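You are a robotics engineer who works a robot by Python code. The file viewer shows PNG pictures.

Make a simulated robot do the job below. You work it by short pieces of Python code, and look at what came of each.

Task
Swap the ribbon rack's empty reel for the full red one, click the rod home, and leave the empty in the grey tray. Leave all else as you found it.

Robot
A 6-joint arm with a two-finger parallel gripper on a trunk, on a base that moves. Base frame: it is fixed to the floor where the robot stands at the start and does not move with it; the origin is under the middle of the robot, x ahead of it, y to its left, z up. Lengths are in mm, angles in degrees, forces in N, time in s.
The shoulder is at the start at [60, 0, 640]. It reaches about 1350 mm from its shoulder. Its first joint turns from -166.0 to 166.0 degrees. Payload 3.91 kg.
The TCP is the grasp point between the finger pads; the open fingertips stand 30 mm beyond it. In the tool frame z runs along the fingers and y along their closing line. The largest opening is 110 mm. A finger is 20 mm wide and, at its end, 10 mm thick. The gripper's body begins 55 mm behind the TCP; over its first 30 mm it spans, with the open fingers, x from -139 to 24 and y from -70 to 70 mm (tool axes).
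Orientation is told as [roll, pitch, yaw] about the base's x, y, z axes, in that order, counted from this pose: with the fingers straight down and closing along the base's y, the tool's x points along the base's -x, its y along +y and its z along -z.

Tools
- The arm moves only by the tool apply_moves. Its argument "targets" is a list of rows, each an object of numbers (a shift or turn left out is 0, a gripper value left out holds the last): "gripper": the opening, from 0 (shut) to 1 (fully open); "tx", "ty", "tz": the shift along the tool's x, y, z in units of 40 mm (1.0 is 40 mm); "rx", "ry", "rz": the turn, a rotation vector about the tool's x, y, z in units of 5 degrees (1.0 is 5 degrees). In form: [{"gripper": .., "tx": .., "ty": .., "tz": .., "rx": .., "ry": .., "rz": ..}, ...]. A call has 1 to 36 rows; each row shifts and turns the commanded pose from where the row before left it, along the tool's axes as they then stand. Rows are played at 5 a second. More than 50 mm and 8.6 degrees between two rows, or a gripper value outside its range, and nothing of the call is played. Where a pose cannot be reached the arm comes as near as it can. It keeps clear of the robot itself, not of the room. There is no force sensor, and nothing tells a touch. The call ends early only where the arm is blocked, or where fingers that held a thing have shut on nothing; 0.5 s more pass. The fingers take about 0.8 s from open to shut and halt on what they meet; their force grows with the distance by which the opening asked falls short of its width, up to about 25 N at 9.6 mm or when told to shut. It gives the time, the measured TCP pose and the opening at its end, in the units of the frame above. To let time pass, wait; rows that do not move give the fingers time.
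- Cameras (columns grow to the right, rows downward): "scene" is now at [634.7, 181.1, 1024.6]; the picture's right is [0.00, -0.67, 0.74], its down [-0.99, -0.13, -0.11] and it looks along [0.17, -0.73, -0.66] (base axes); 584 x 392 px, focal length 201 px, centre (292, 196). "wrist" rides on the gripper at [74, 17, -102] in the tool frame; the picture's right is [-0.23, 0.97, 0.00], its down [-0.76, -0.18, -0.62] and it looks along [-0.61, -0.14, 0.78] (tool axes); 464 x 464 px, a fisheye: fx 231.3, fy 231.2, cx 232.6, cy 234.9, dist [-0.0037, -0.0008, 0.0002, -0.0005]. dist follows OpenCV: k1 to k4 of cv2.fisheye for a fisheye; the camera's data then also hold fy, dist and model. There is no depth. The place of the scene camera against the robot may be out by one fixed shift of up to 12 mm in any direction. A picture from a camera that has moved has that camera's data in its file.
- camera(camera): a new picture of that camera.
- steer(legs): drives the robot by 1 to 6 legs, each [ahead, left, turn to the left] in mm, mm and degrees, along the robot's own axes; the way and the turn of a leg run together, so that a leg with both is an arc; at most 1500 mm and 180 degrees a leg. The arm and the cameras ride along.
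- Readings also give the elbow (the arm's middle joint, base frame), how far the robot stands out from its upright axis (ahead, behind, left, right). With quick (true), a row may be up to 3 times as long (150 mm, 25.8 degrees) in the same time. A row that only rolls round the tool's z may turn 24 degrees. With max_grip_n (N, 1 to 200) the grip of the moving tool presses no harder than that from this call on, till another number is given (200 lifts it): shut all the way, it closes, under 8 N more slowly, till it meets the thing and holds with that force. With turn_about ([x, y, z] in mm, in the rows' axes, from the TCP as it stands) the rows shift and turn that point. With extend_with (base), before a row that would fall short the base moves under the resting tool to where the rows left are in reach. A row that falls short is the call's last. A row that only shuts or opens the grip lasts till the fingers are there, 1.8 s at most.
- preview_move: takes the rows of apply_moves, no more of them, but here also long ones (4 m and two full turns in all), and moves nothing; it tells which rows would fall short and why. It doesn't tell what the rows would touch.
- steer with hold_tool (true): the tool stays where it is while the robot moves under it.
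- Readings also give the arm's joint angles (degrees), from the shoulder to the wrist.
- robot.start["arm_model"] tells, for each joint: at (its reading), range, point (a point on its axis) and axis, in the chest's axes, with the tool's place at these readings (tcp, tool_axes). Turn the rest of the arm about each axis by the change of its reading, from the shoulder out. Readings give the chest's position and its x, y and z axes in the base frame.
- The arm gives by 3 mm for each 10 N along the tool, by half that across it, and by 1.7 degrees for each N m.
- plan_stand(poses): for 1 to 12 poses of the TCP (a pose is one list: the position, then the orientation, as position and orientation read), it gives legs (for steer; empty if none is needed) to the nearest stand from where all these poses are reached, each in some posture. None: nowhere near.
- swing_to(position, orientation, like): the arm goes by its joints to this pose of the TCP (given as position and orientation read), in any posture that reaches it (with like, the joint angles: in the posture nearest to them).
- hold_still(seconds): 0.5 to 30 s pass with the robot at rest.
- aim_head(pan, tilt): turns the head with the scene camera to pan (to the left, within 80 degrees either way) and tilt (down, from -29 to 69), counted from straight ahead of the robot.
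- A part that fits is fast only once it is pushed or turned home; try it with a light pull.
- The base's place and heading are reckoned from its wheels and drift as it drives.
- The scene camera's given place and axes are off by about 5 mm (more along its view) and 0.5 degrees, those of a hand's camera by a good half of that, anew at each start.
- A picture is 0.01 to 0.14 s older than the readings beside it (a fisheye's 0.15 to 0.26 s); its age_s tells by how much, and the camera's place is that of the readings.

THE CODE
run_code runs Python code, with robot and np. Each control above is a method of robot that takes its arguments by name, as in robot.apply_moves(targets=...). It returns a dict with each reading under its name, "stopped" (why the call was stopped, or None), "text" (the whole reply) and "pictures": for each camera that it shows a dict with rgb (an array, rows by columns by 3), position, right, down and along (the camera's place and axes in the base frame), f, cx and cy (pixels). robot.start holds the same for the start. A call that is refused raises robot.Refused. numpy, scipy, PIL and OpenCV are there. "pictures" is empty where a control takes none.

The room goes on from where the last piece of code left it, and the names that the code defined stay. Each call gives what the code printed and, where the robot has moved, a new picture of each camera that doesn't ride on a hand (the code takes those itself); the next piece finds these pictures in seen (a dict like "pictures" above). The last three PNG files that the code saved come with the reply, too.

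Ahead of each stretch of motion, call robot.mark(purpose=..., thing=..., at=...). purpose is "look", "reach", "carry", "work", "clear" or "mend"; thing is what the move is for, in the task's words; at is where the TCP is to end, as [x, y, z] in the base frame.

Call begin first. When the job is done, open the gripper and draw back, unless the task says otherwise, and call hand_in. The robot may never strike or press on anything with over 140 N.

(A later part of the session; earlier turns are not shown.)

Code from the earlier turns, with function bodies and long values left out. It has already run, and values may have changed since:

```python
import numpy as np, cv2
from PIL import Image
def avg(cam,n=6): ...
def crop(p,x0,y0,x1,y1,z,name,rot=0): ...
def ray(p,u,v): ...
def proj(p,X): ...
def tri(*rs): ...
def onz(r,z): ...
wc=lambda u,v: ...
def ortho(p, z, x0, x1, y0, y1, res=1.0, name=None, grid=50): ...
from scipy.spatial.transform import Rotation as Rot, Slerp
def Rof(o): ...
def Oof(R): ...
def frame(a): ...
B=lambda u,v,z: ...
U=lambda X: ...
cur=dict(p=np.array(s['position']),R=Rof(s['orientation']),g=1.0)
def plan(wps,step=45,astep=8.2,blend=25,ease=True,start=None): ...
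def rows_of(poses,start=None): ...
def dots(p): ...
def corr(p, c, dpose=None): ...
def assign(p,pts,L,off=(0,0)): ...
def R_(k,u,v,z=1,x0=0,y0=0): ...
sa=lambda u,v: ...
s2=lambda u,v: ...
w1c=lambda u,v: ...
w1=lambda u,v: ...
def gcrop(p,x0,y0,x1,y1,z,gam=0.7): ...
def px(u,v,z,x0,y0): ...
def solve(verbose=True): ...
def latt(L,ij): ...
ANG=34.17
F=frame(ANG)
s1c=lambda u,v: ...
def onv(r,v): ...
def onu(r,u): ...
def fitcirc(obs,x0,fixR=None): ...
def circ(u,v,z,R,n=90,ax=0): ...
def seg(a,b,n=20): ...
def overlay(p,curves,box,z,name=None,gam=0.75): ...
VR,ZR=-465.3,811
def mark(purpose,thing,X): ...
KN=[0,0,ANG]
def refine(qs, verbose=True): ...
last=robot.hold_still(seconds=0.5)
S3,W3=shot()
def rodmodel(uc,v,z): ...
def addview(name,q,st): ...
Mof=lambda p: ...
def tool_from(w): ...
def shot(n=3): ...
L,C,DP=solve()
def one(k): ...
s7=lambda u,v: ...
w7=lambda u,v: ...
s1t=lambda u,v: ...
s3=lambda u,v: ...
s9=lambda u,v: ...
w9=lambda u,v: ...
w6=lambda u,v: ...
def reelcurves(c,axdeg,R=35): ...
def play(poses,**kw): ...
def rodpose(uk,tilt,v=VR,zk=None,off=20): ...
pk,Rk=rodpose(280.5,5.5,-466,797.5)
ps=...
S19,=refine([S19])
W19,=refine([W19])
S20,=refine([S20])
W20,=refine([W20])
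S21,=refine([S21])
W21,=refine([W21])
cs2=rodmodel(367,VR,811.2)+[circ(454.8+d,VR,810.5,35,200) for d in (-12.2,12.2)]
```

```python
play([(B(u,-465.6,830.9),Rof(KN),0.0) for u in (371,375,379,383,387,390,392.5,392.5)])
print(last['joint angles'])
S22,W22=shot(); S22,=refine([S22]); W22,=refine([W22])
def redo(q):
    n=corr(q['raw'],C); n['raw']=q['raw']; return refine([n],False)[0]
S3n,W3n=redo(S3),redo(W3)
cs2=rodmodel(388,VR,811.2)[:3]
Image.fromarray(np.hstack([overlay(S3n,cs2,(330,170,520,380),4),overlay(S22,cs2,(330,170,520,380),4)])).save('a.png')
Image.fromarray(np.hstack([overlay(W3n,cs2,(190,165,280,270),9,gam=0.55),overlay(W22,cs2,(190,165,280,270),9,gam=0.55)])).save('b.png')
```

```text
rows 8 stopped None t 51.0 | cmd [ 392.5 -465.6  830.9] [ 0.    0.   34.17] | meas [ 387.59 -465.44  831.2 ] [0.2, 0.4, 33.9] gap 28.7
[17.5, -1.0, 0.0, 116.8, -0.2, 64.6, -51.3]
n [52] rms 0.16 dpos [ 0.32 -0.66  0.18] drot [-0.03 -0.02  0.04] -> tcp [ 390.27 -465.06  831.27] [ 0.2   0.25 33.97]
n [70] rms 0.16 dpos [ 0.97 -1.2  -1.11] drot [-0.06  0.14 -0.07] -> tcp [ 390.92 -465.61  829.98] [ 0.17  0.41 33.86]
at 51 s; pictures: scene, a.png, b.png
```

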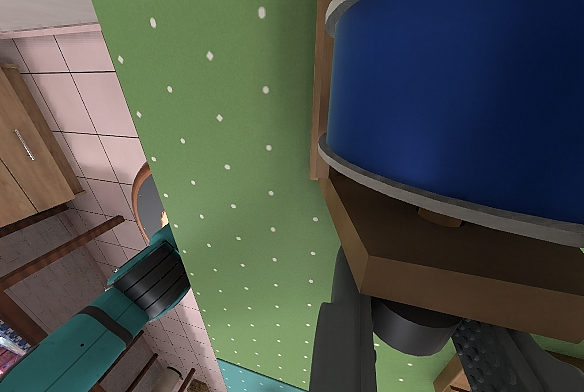

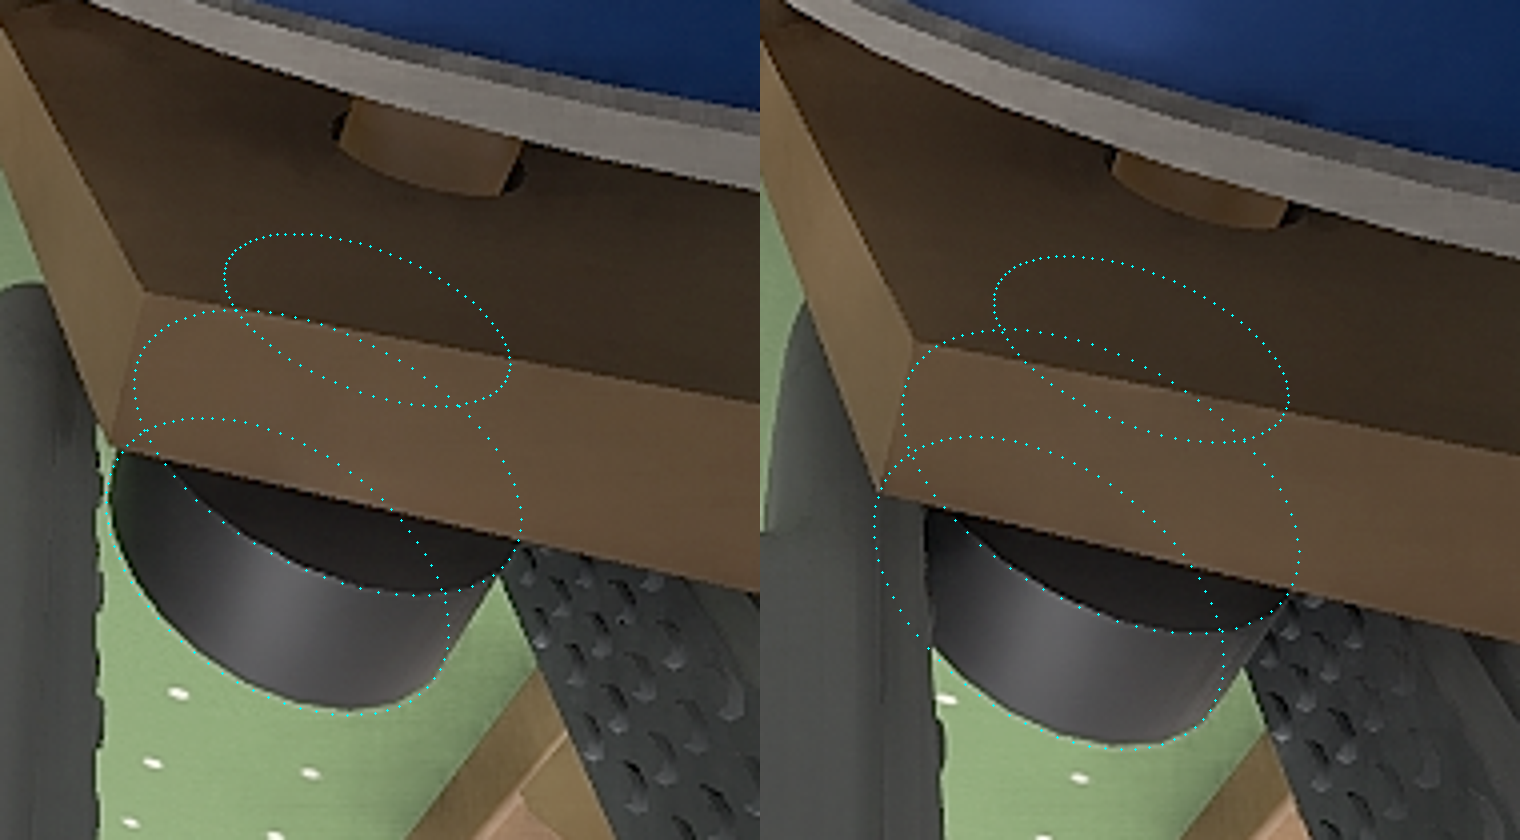

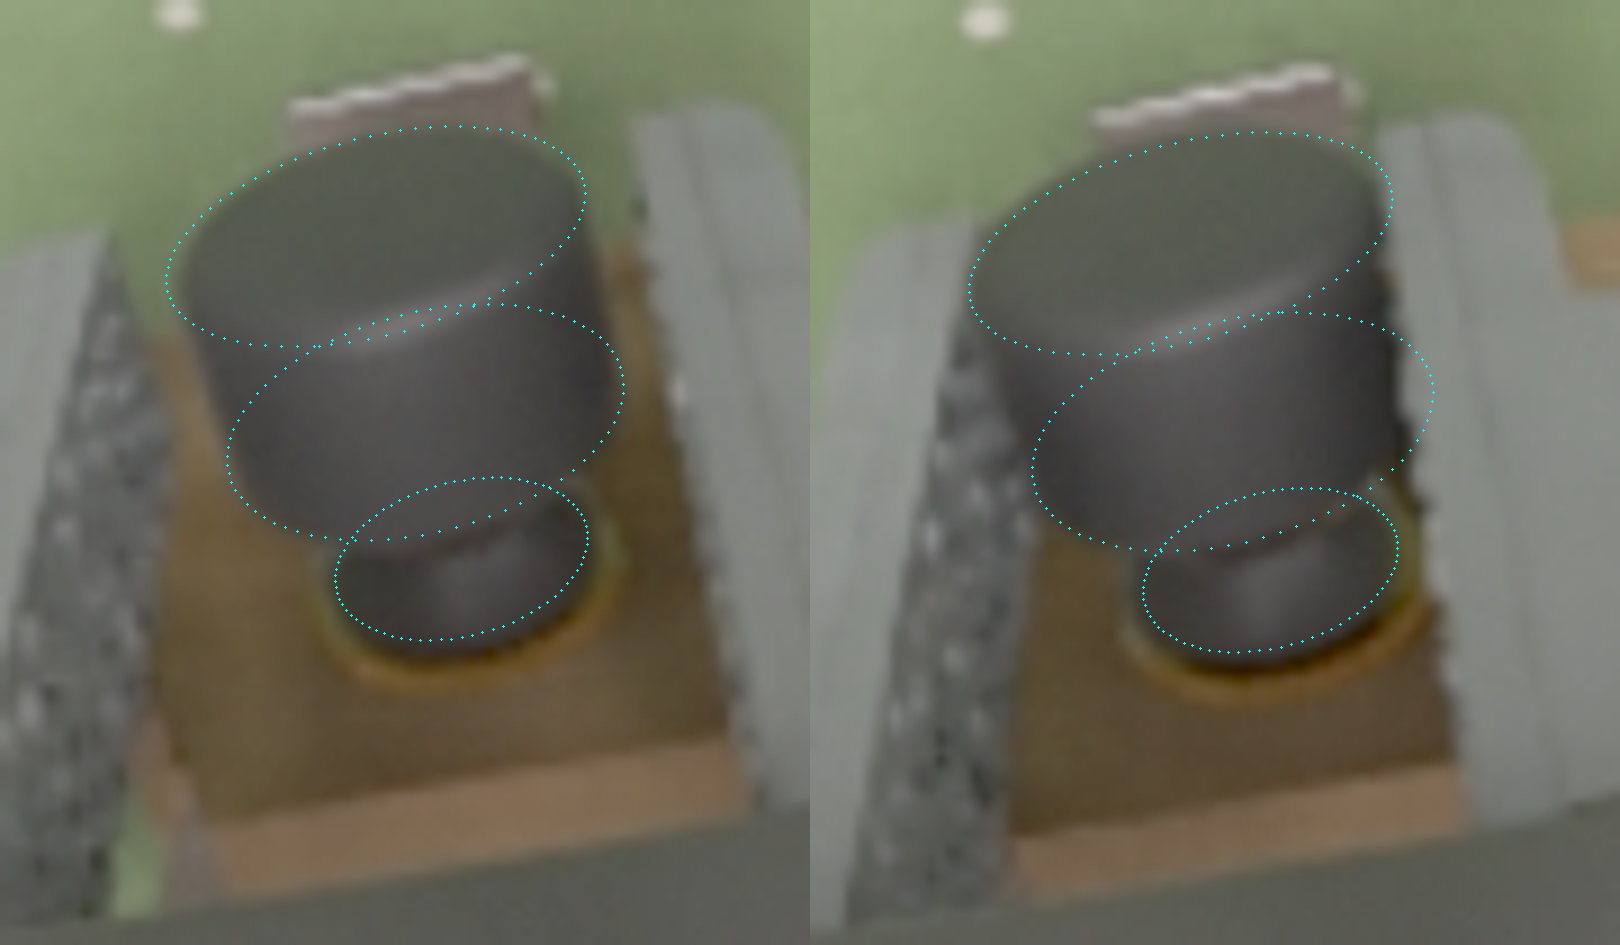

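```python
mark('work','rod',B(384,VR,831))
play([(B(u,-465.6,830.9),Rof(KN),0.0) for u in (389.5,389.5,389.5,387,384.5,383,383)],max_grip_n=2)
S23,W23=shot(); S23,=refine([S23]); W23,=refine([W23])
Image.fromarray(np.hstack([overlay(S22,cs2,(330,170,520,380),4),overlay(S23,cs2,(330,170,520,380),4)])).save('a.png')
Image.fromarray(np.hstack([overlay(W22,cs2,(190,165,280,270),9,gam=0.55),overlay(W23,cs2,(190,165,280,270),9,gam=0.55)])).save('b.png')
```

```text
rows 7 stopped None t 52.7 | cmd [ 383.  -465.6  830.9] [ 0.    0.   34.17] | meas [ 384.25 -464.14  831.9 ] [0.1, 0.0, 34.2] gap 29.7
n [52] rms 0.17 dpos [ 0.28 -0.68  0.15] drot [-0.02 -0.    0.04] -> tcp [ 385.99 -465.85  830.49] [ 0.23 -0.16 34.16]
n [70] rms 0.16 dpos [1.06 0.29 0.13] drot [-0.11  0.21 -0.13] -> tcp [ 386.77 -464.88  830.47] [ 0.14  0.05 33.99]
at 53 s; pictures: scene, a.png, b.png
```

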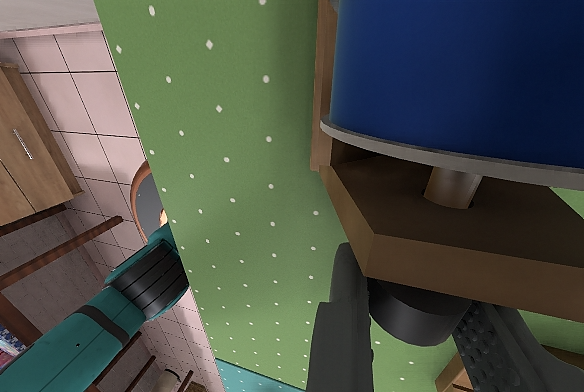

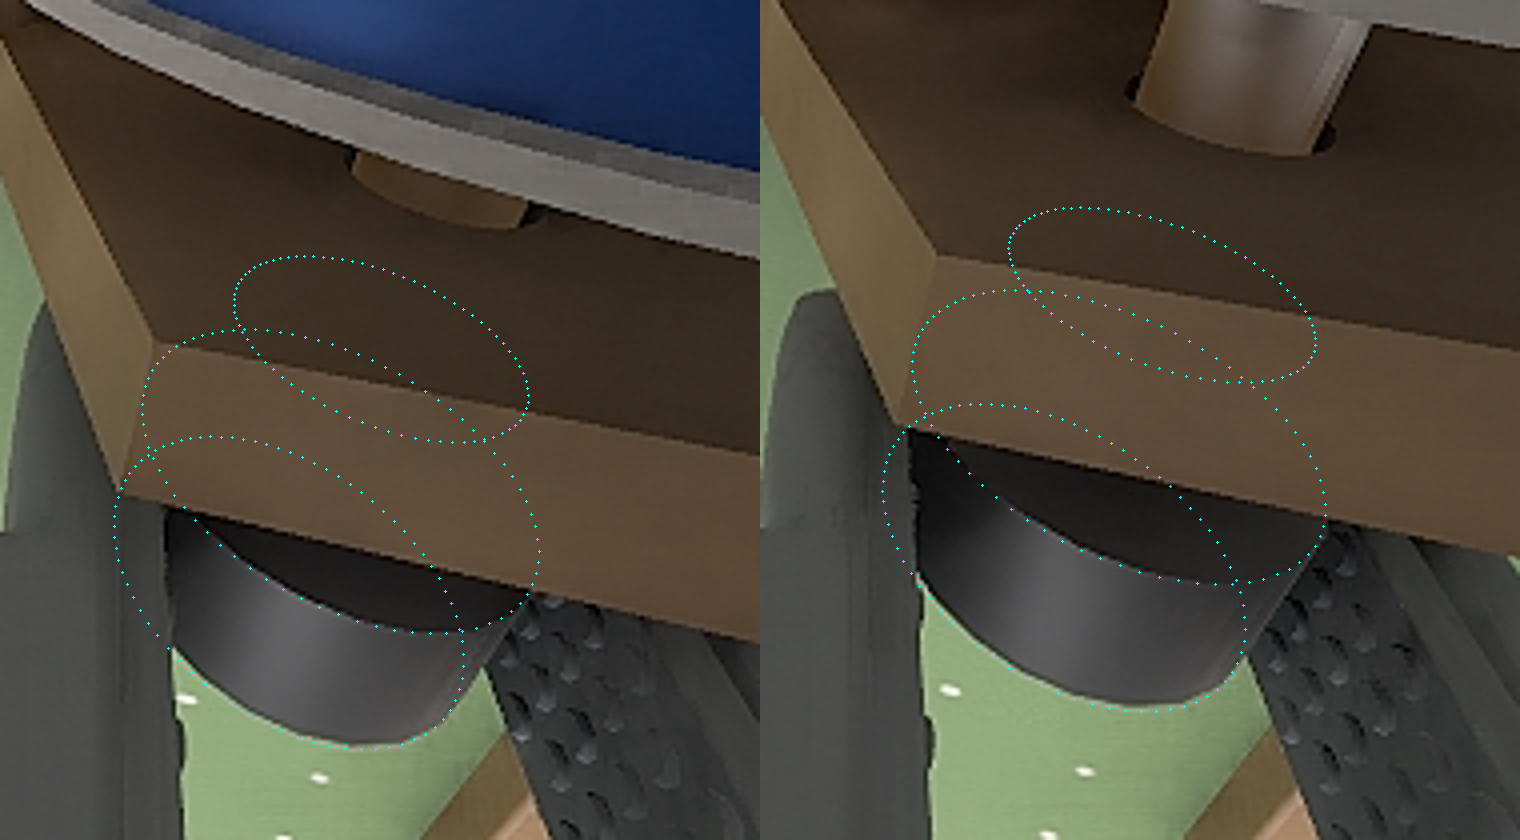

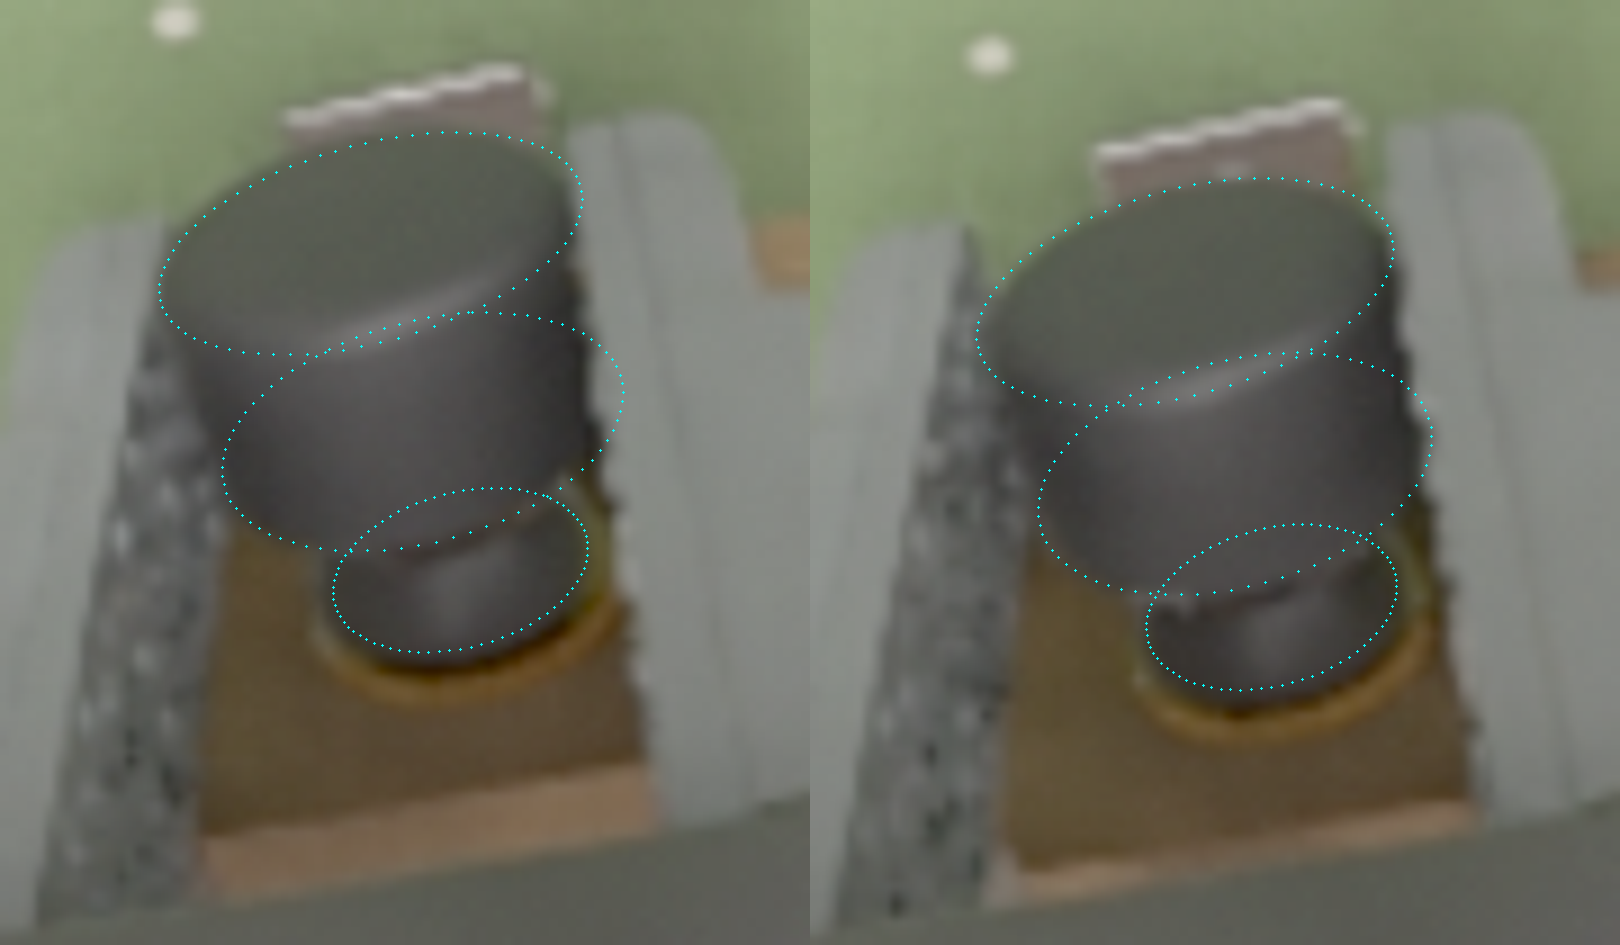

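```python
mark('clear','rod knob',B(480,-475,1040))
play([(cur['p'],cur['R'],0.45)],max_grip_n=200)
ps=plan([(B(383,-465.6,905),KN,0.6),(B(480,-475,1040),[0,0,-5],1.0)],step=38,blend=30)
play(ps+[ps[-1]])
S24,W24=shot(); S24,=refine([S24]); W24,=refine([W24])
cs=[circ(uc+d,VR,810.5,35,60) for uc in (454.8,502.8,550.8,598.8) for d in (-12.2,12.2)]+cs2[:2]
overlay(S24,[],(250,0,584,300),5,'a.png'); overlay(W24,[],(40,60,360,290),5,'b.png'); overlay(S24,cs,(270,0,450,180),8,'c.png');
```

```text
rows 1 stopped None t 53.4 | cmd [ 383.  -465.6  830.9] [ 0.    0.   34.17] | meas [ 383.67 -466.77  830.7 ] [0.2, -0.1, 34.0] gap 50.0
rows 10 stopped None t 55.7 | cmd [ 480. -475. 1040.] [ 0.  0. -5.] | meas [ 479.07 -474.72 1041.2 ] [-0.3, 0.3, -4.7] gap 107.8
n [117] rms 0.12 dpos [-0.69  0.03  0.04] drot [ 0.01  0.03 -0.03] -> tcp [ 479.39 -474.72 1040.89] [-0.23  0.28 -4.81]
n [135] rms 0.13 dpos [-0.55 -0.64 -1.97] drot [0.1  0.3  0.42] -> tcp [ 479.54 -475.39 1038.88] [-0.33  0.55 -4.35]
at 56 s; pictures: scene, a.png, b.png, c.png
```

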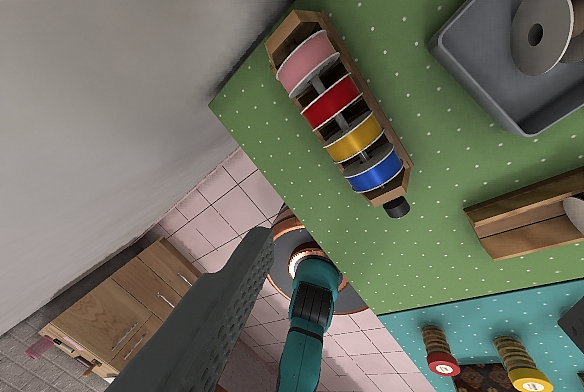

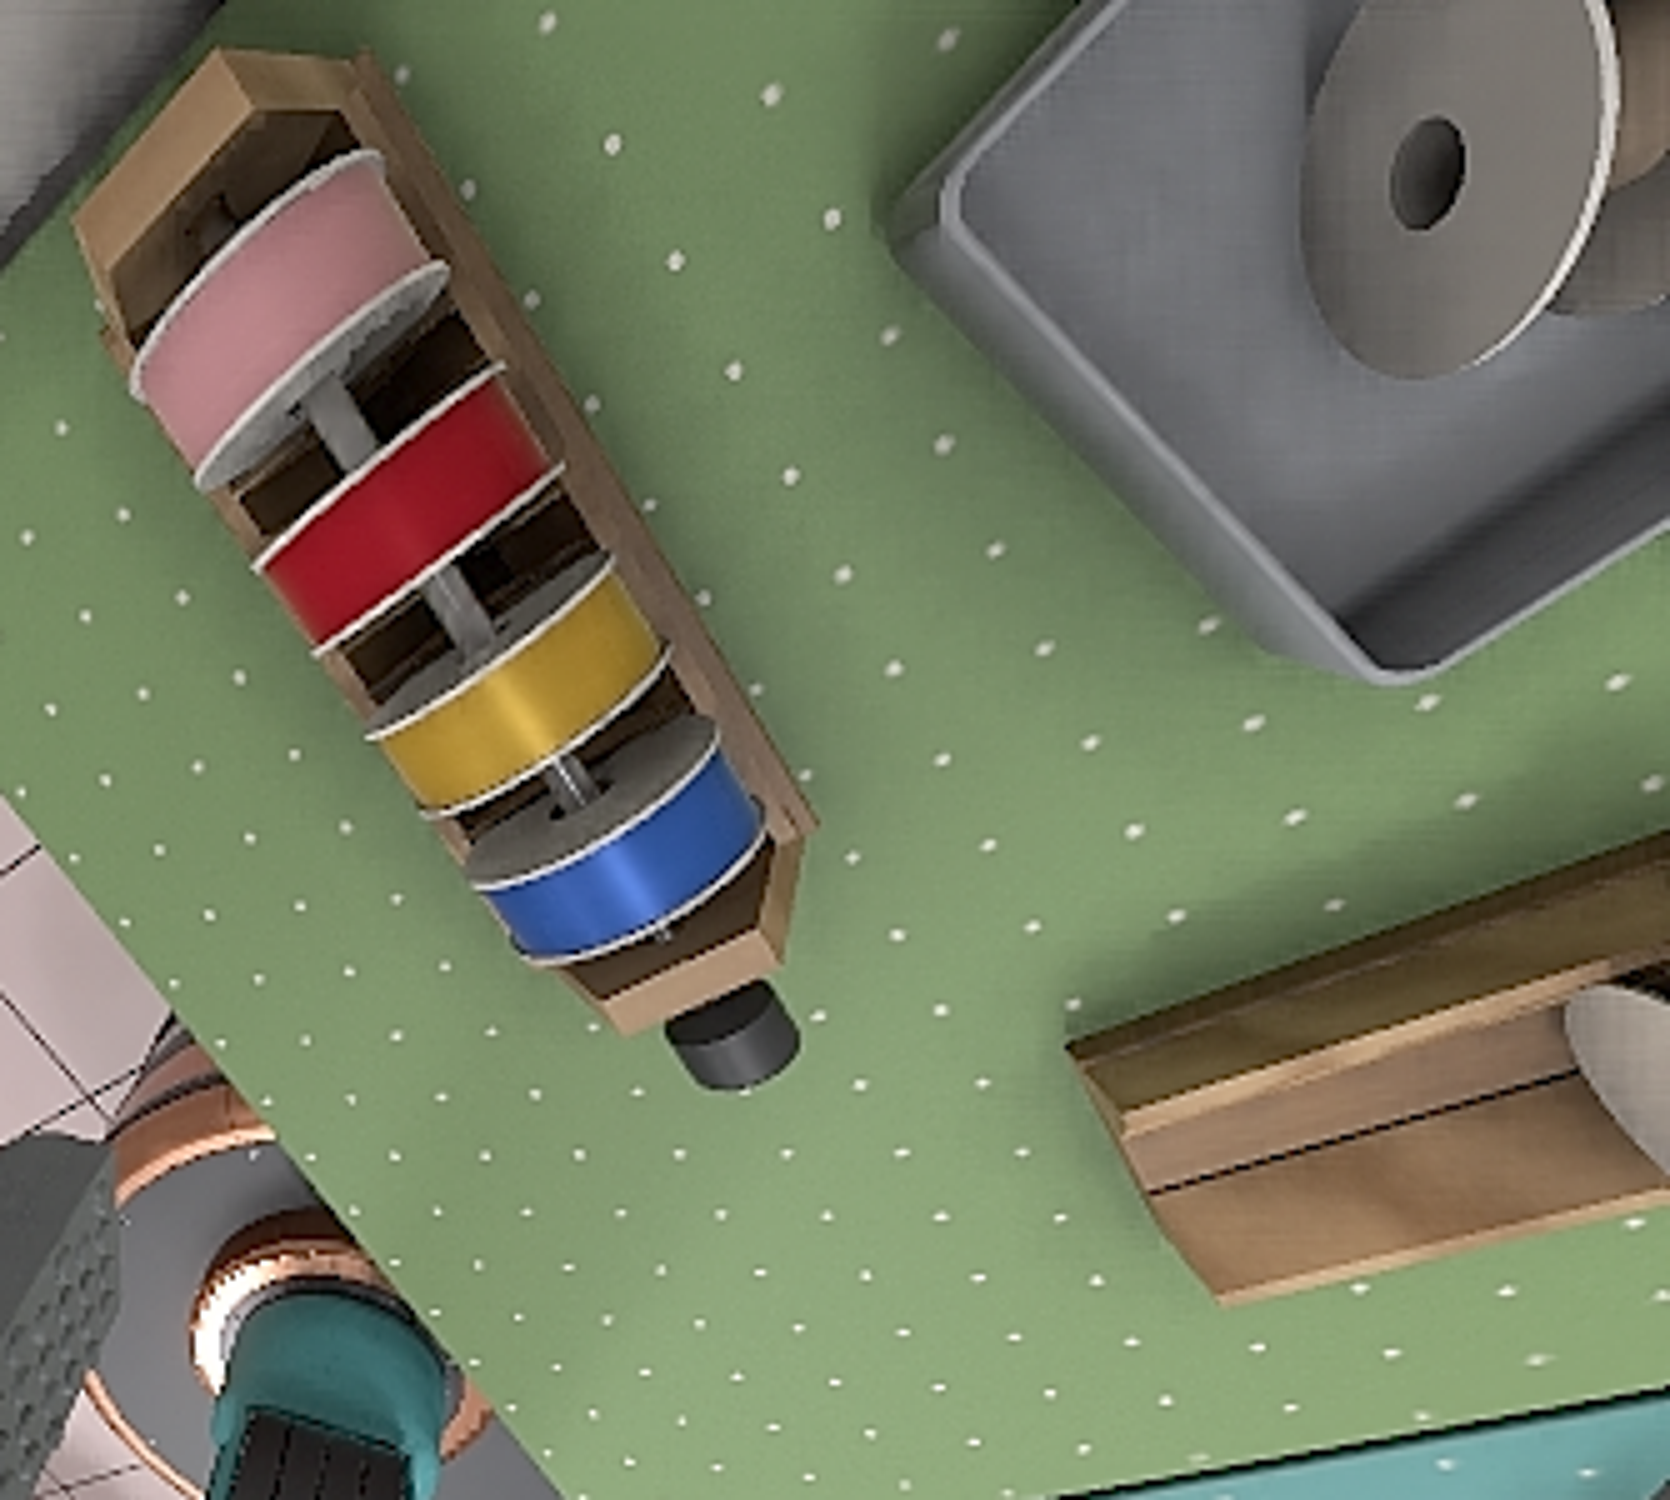

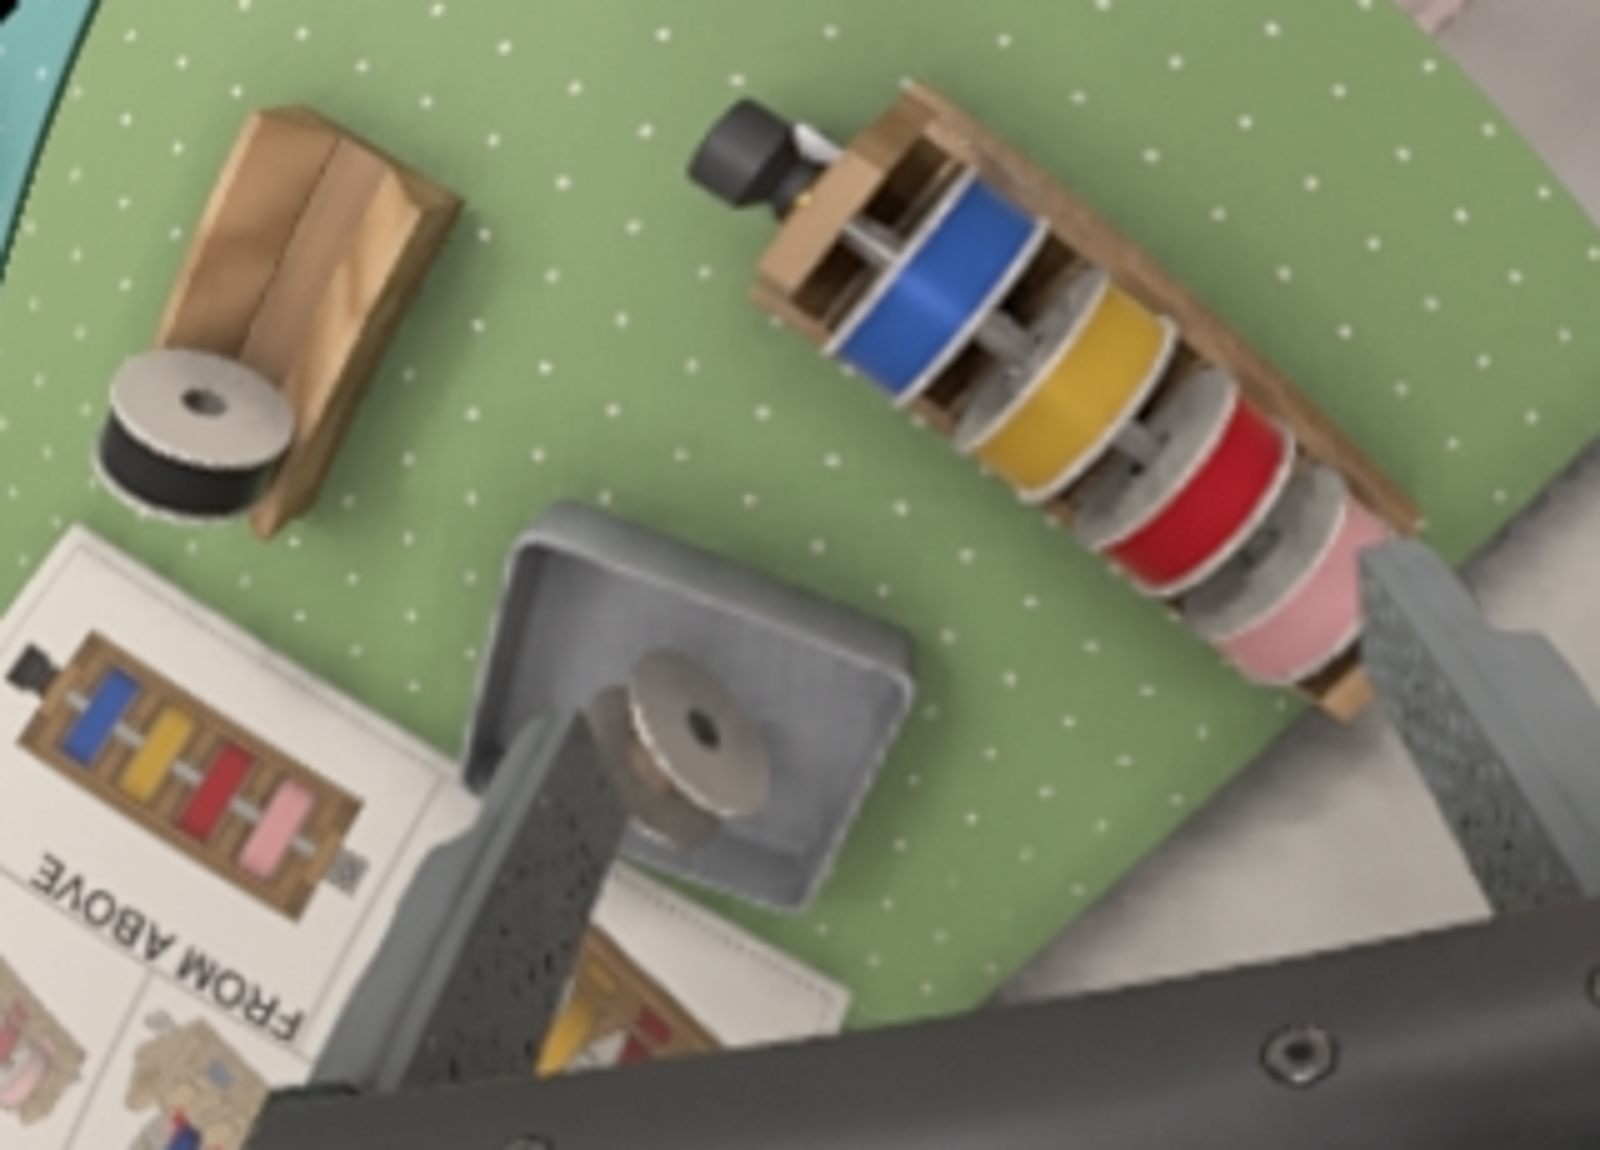

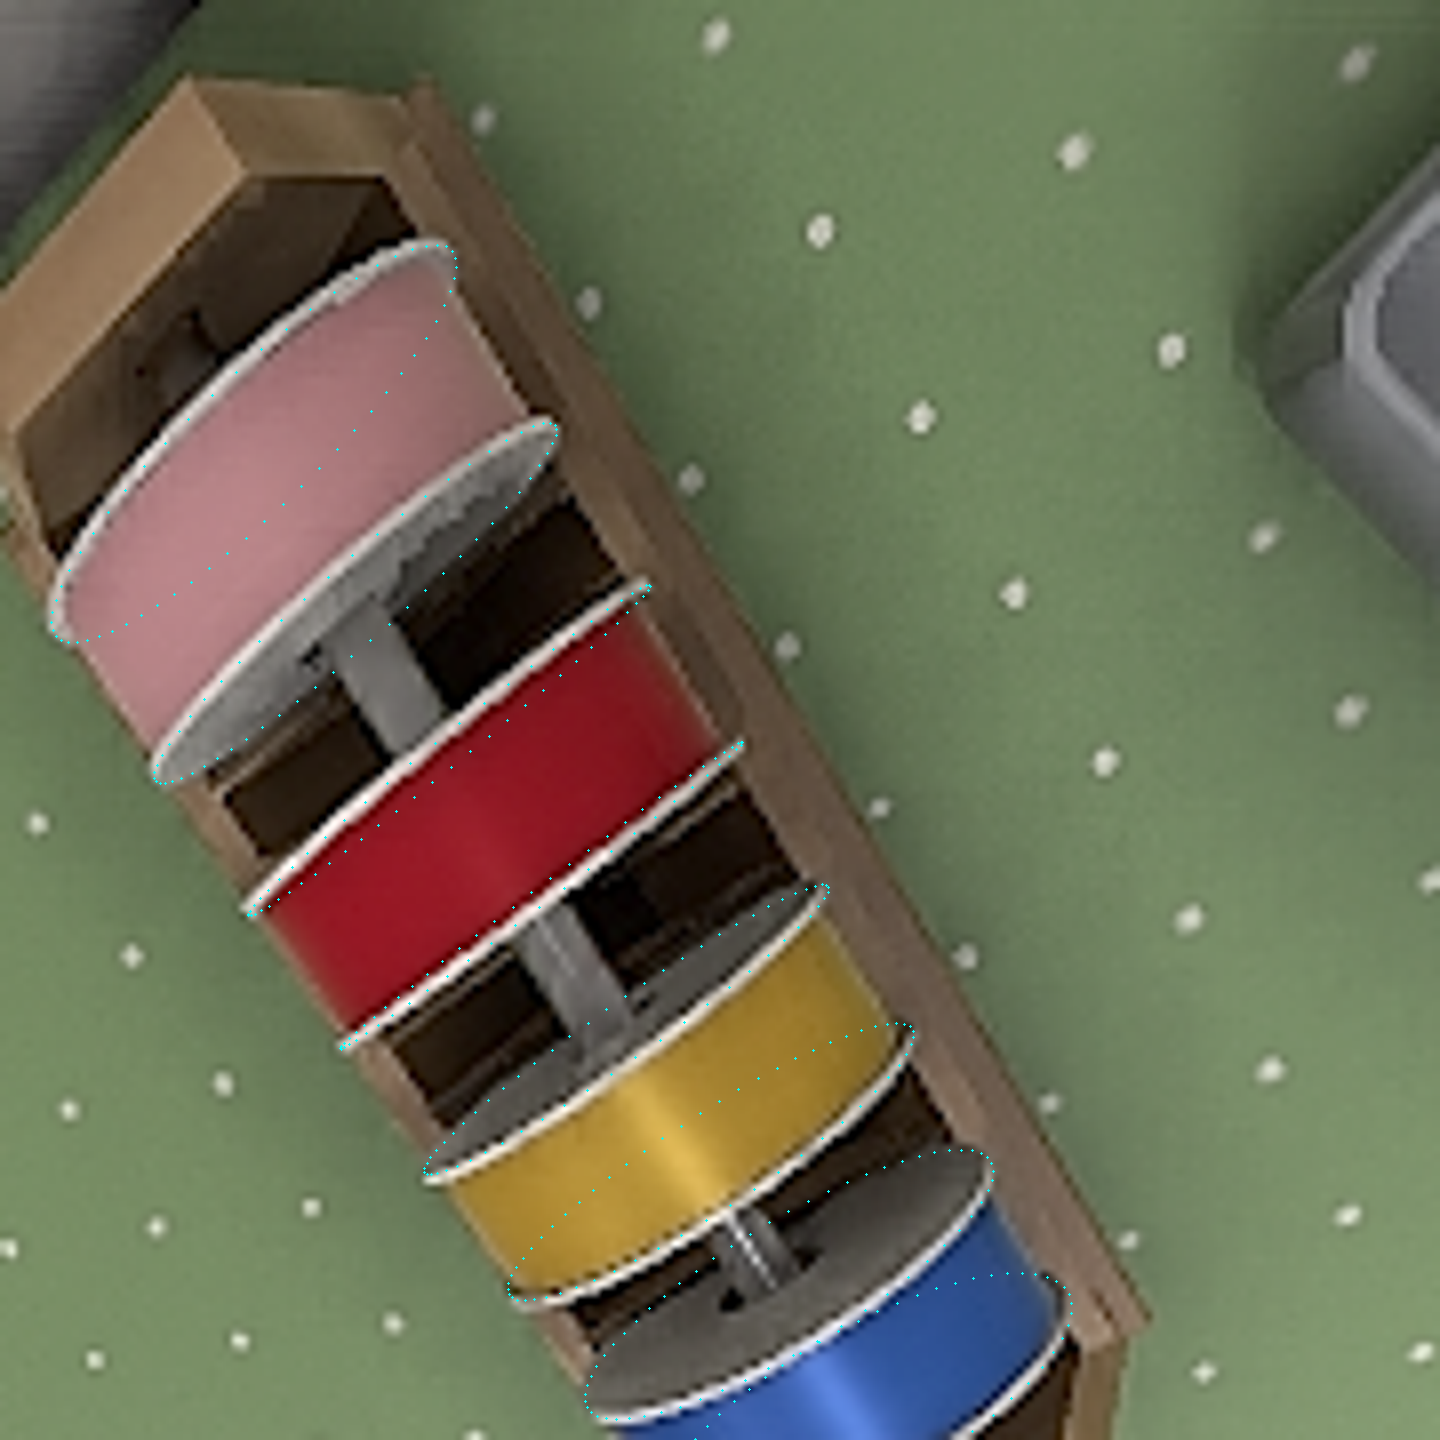

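```python
S25,W25=shot(); S25,=refine([S25]); W25,=refine([W25])
print('change',np.abs(S25['rgb'].astype(float)-S24['rgb'])[0:90,490:584].mean())
s24=lambda u,v: ray(S24,*px(u,v,5,250,0)); w24=lambda u,v: ray(W24,*px(u,v,5,40,60))
print('empty hole',U(onz(s24(1428,173),797)),'tray FL,FR',U(onz(s24(948,205),798.5)),U(onz(s24(1392,680),798.5)))
print('holder corner',U(onz(s24(1066,1047),759.4)),'black face',U(onz(w24(203,402),812.5)))
```

```text
n [117] rms 0.12 dpos [-0.7   0.02  0.05] drot [ 0.02  0.03 -0.03] -> tcp [ 479.39 -474.73 1040.89] [-0.23  0.28 -4.81]
n [136] rms 0.13 dpos [-0.54 -0.66 -1.99] drot [0.1  0.3  0.42] -> tcp [ 479.54 -475.41 1038.86] [-0.33  0.55 -4.35]
change 0.5005910165484634
empty hole [ 486.42 -642.02  797.  ] tray FL,FR [ 533.2  -580.78  798.5 ] [ 396.77 -613.17  798.5 ]
holder corner [ 308.36 -536.99  759.4 ] black face [ 269.36 -626.99  812.5 ]
at 56 s; pictures: none, as the robot has not moved
```

Request:
hand_in()

```text
Handed in.
```

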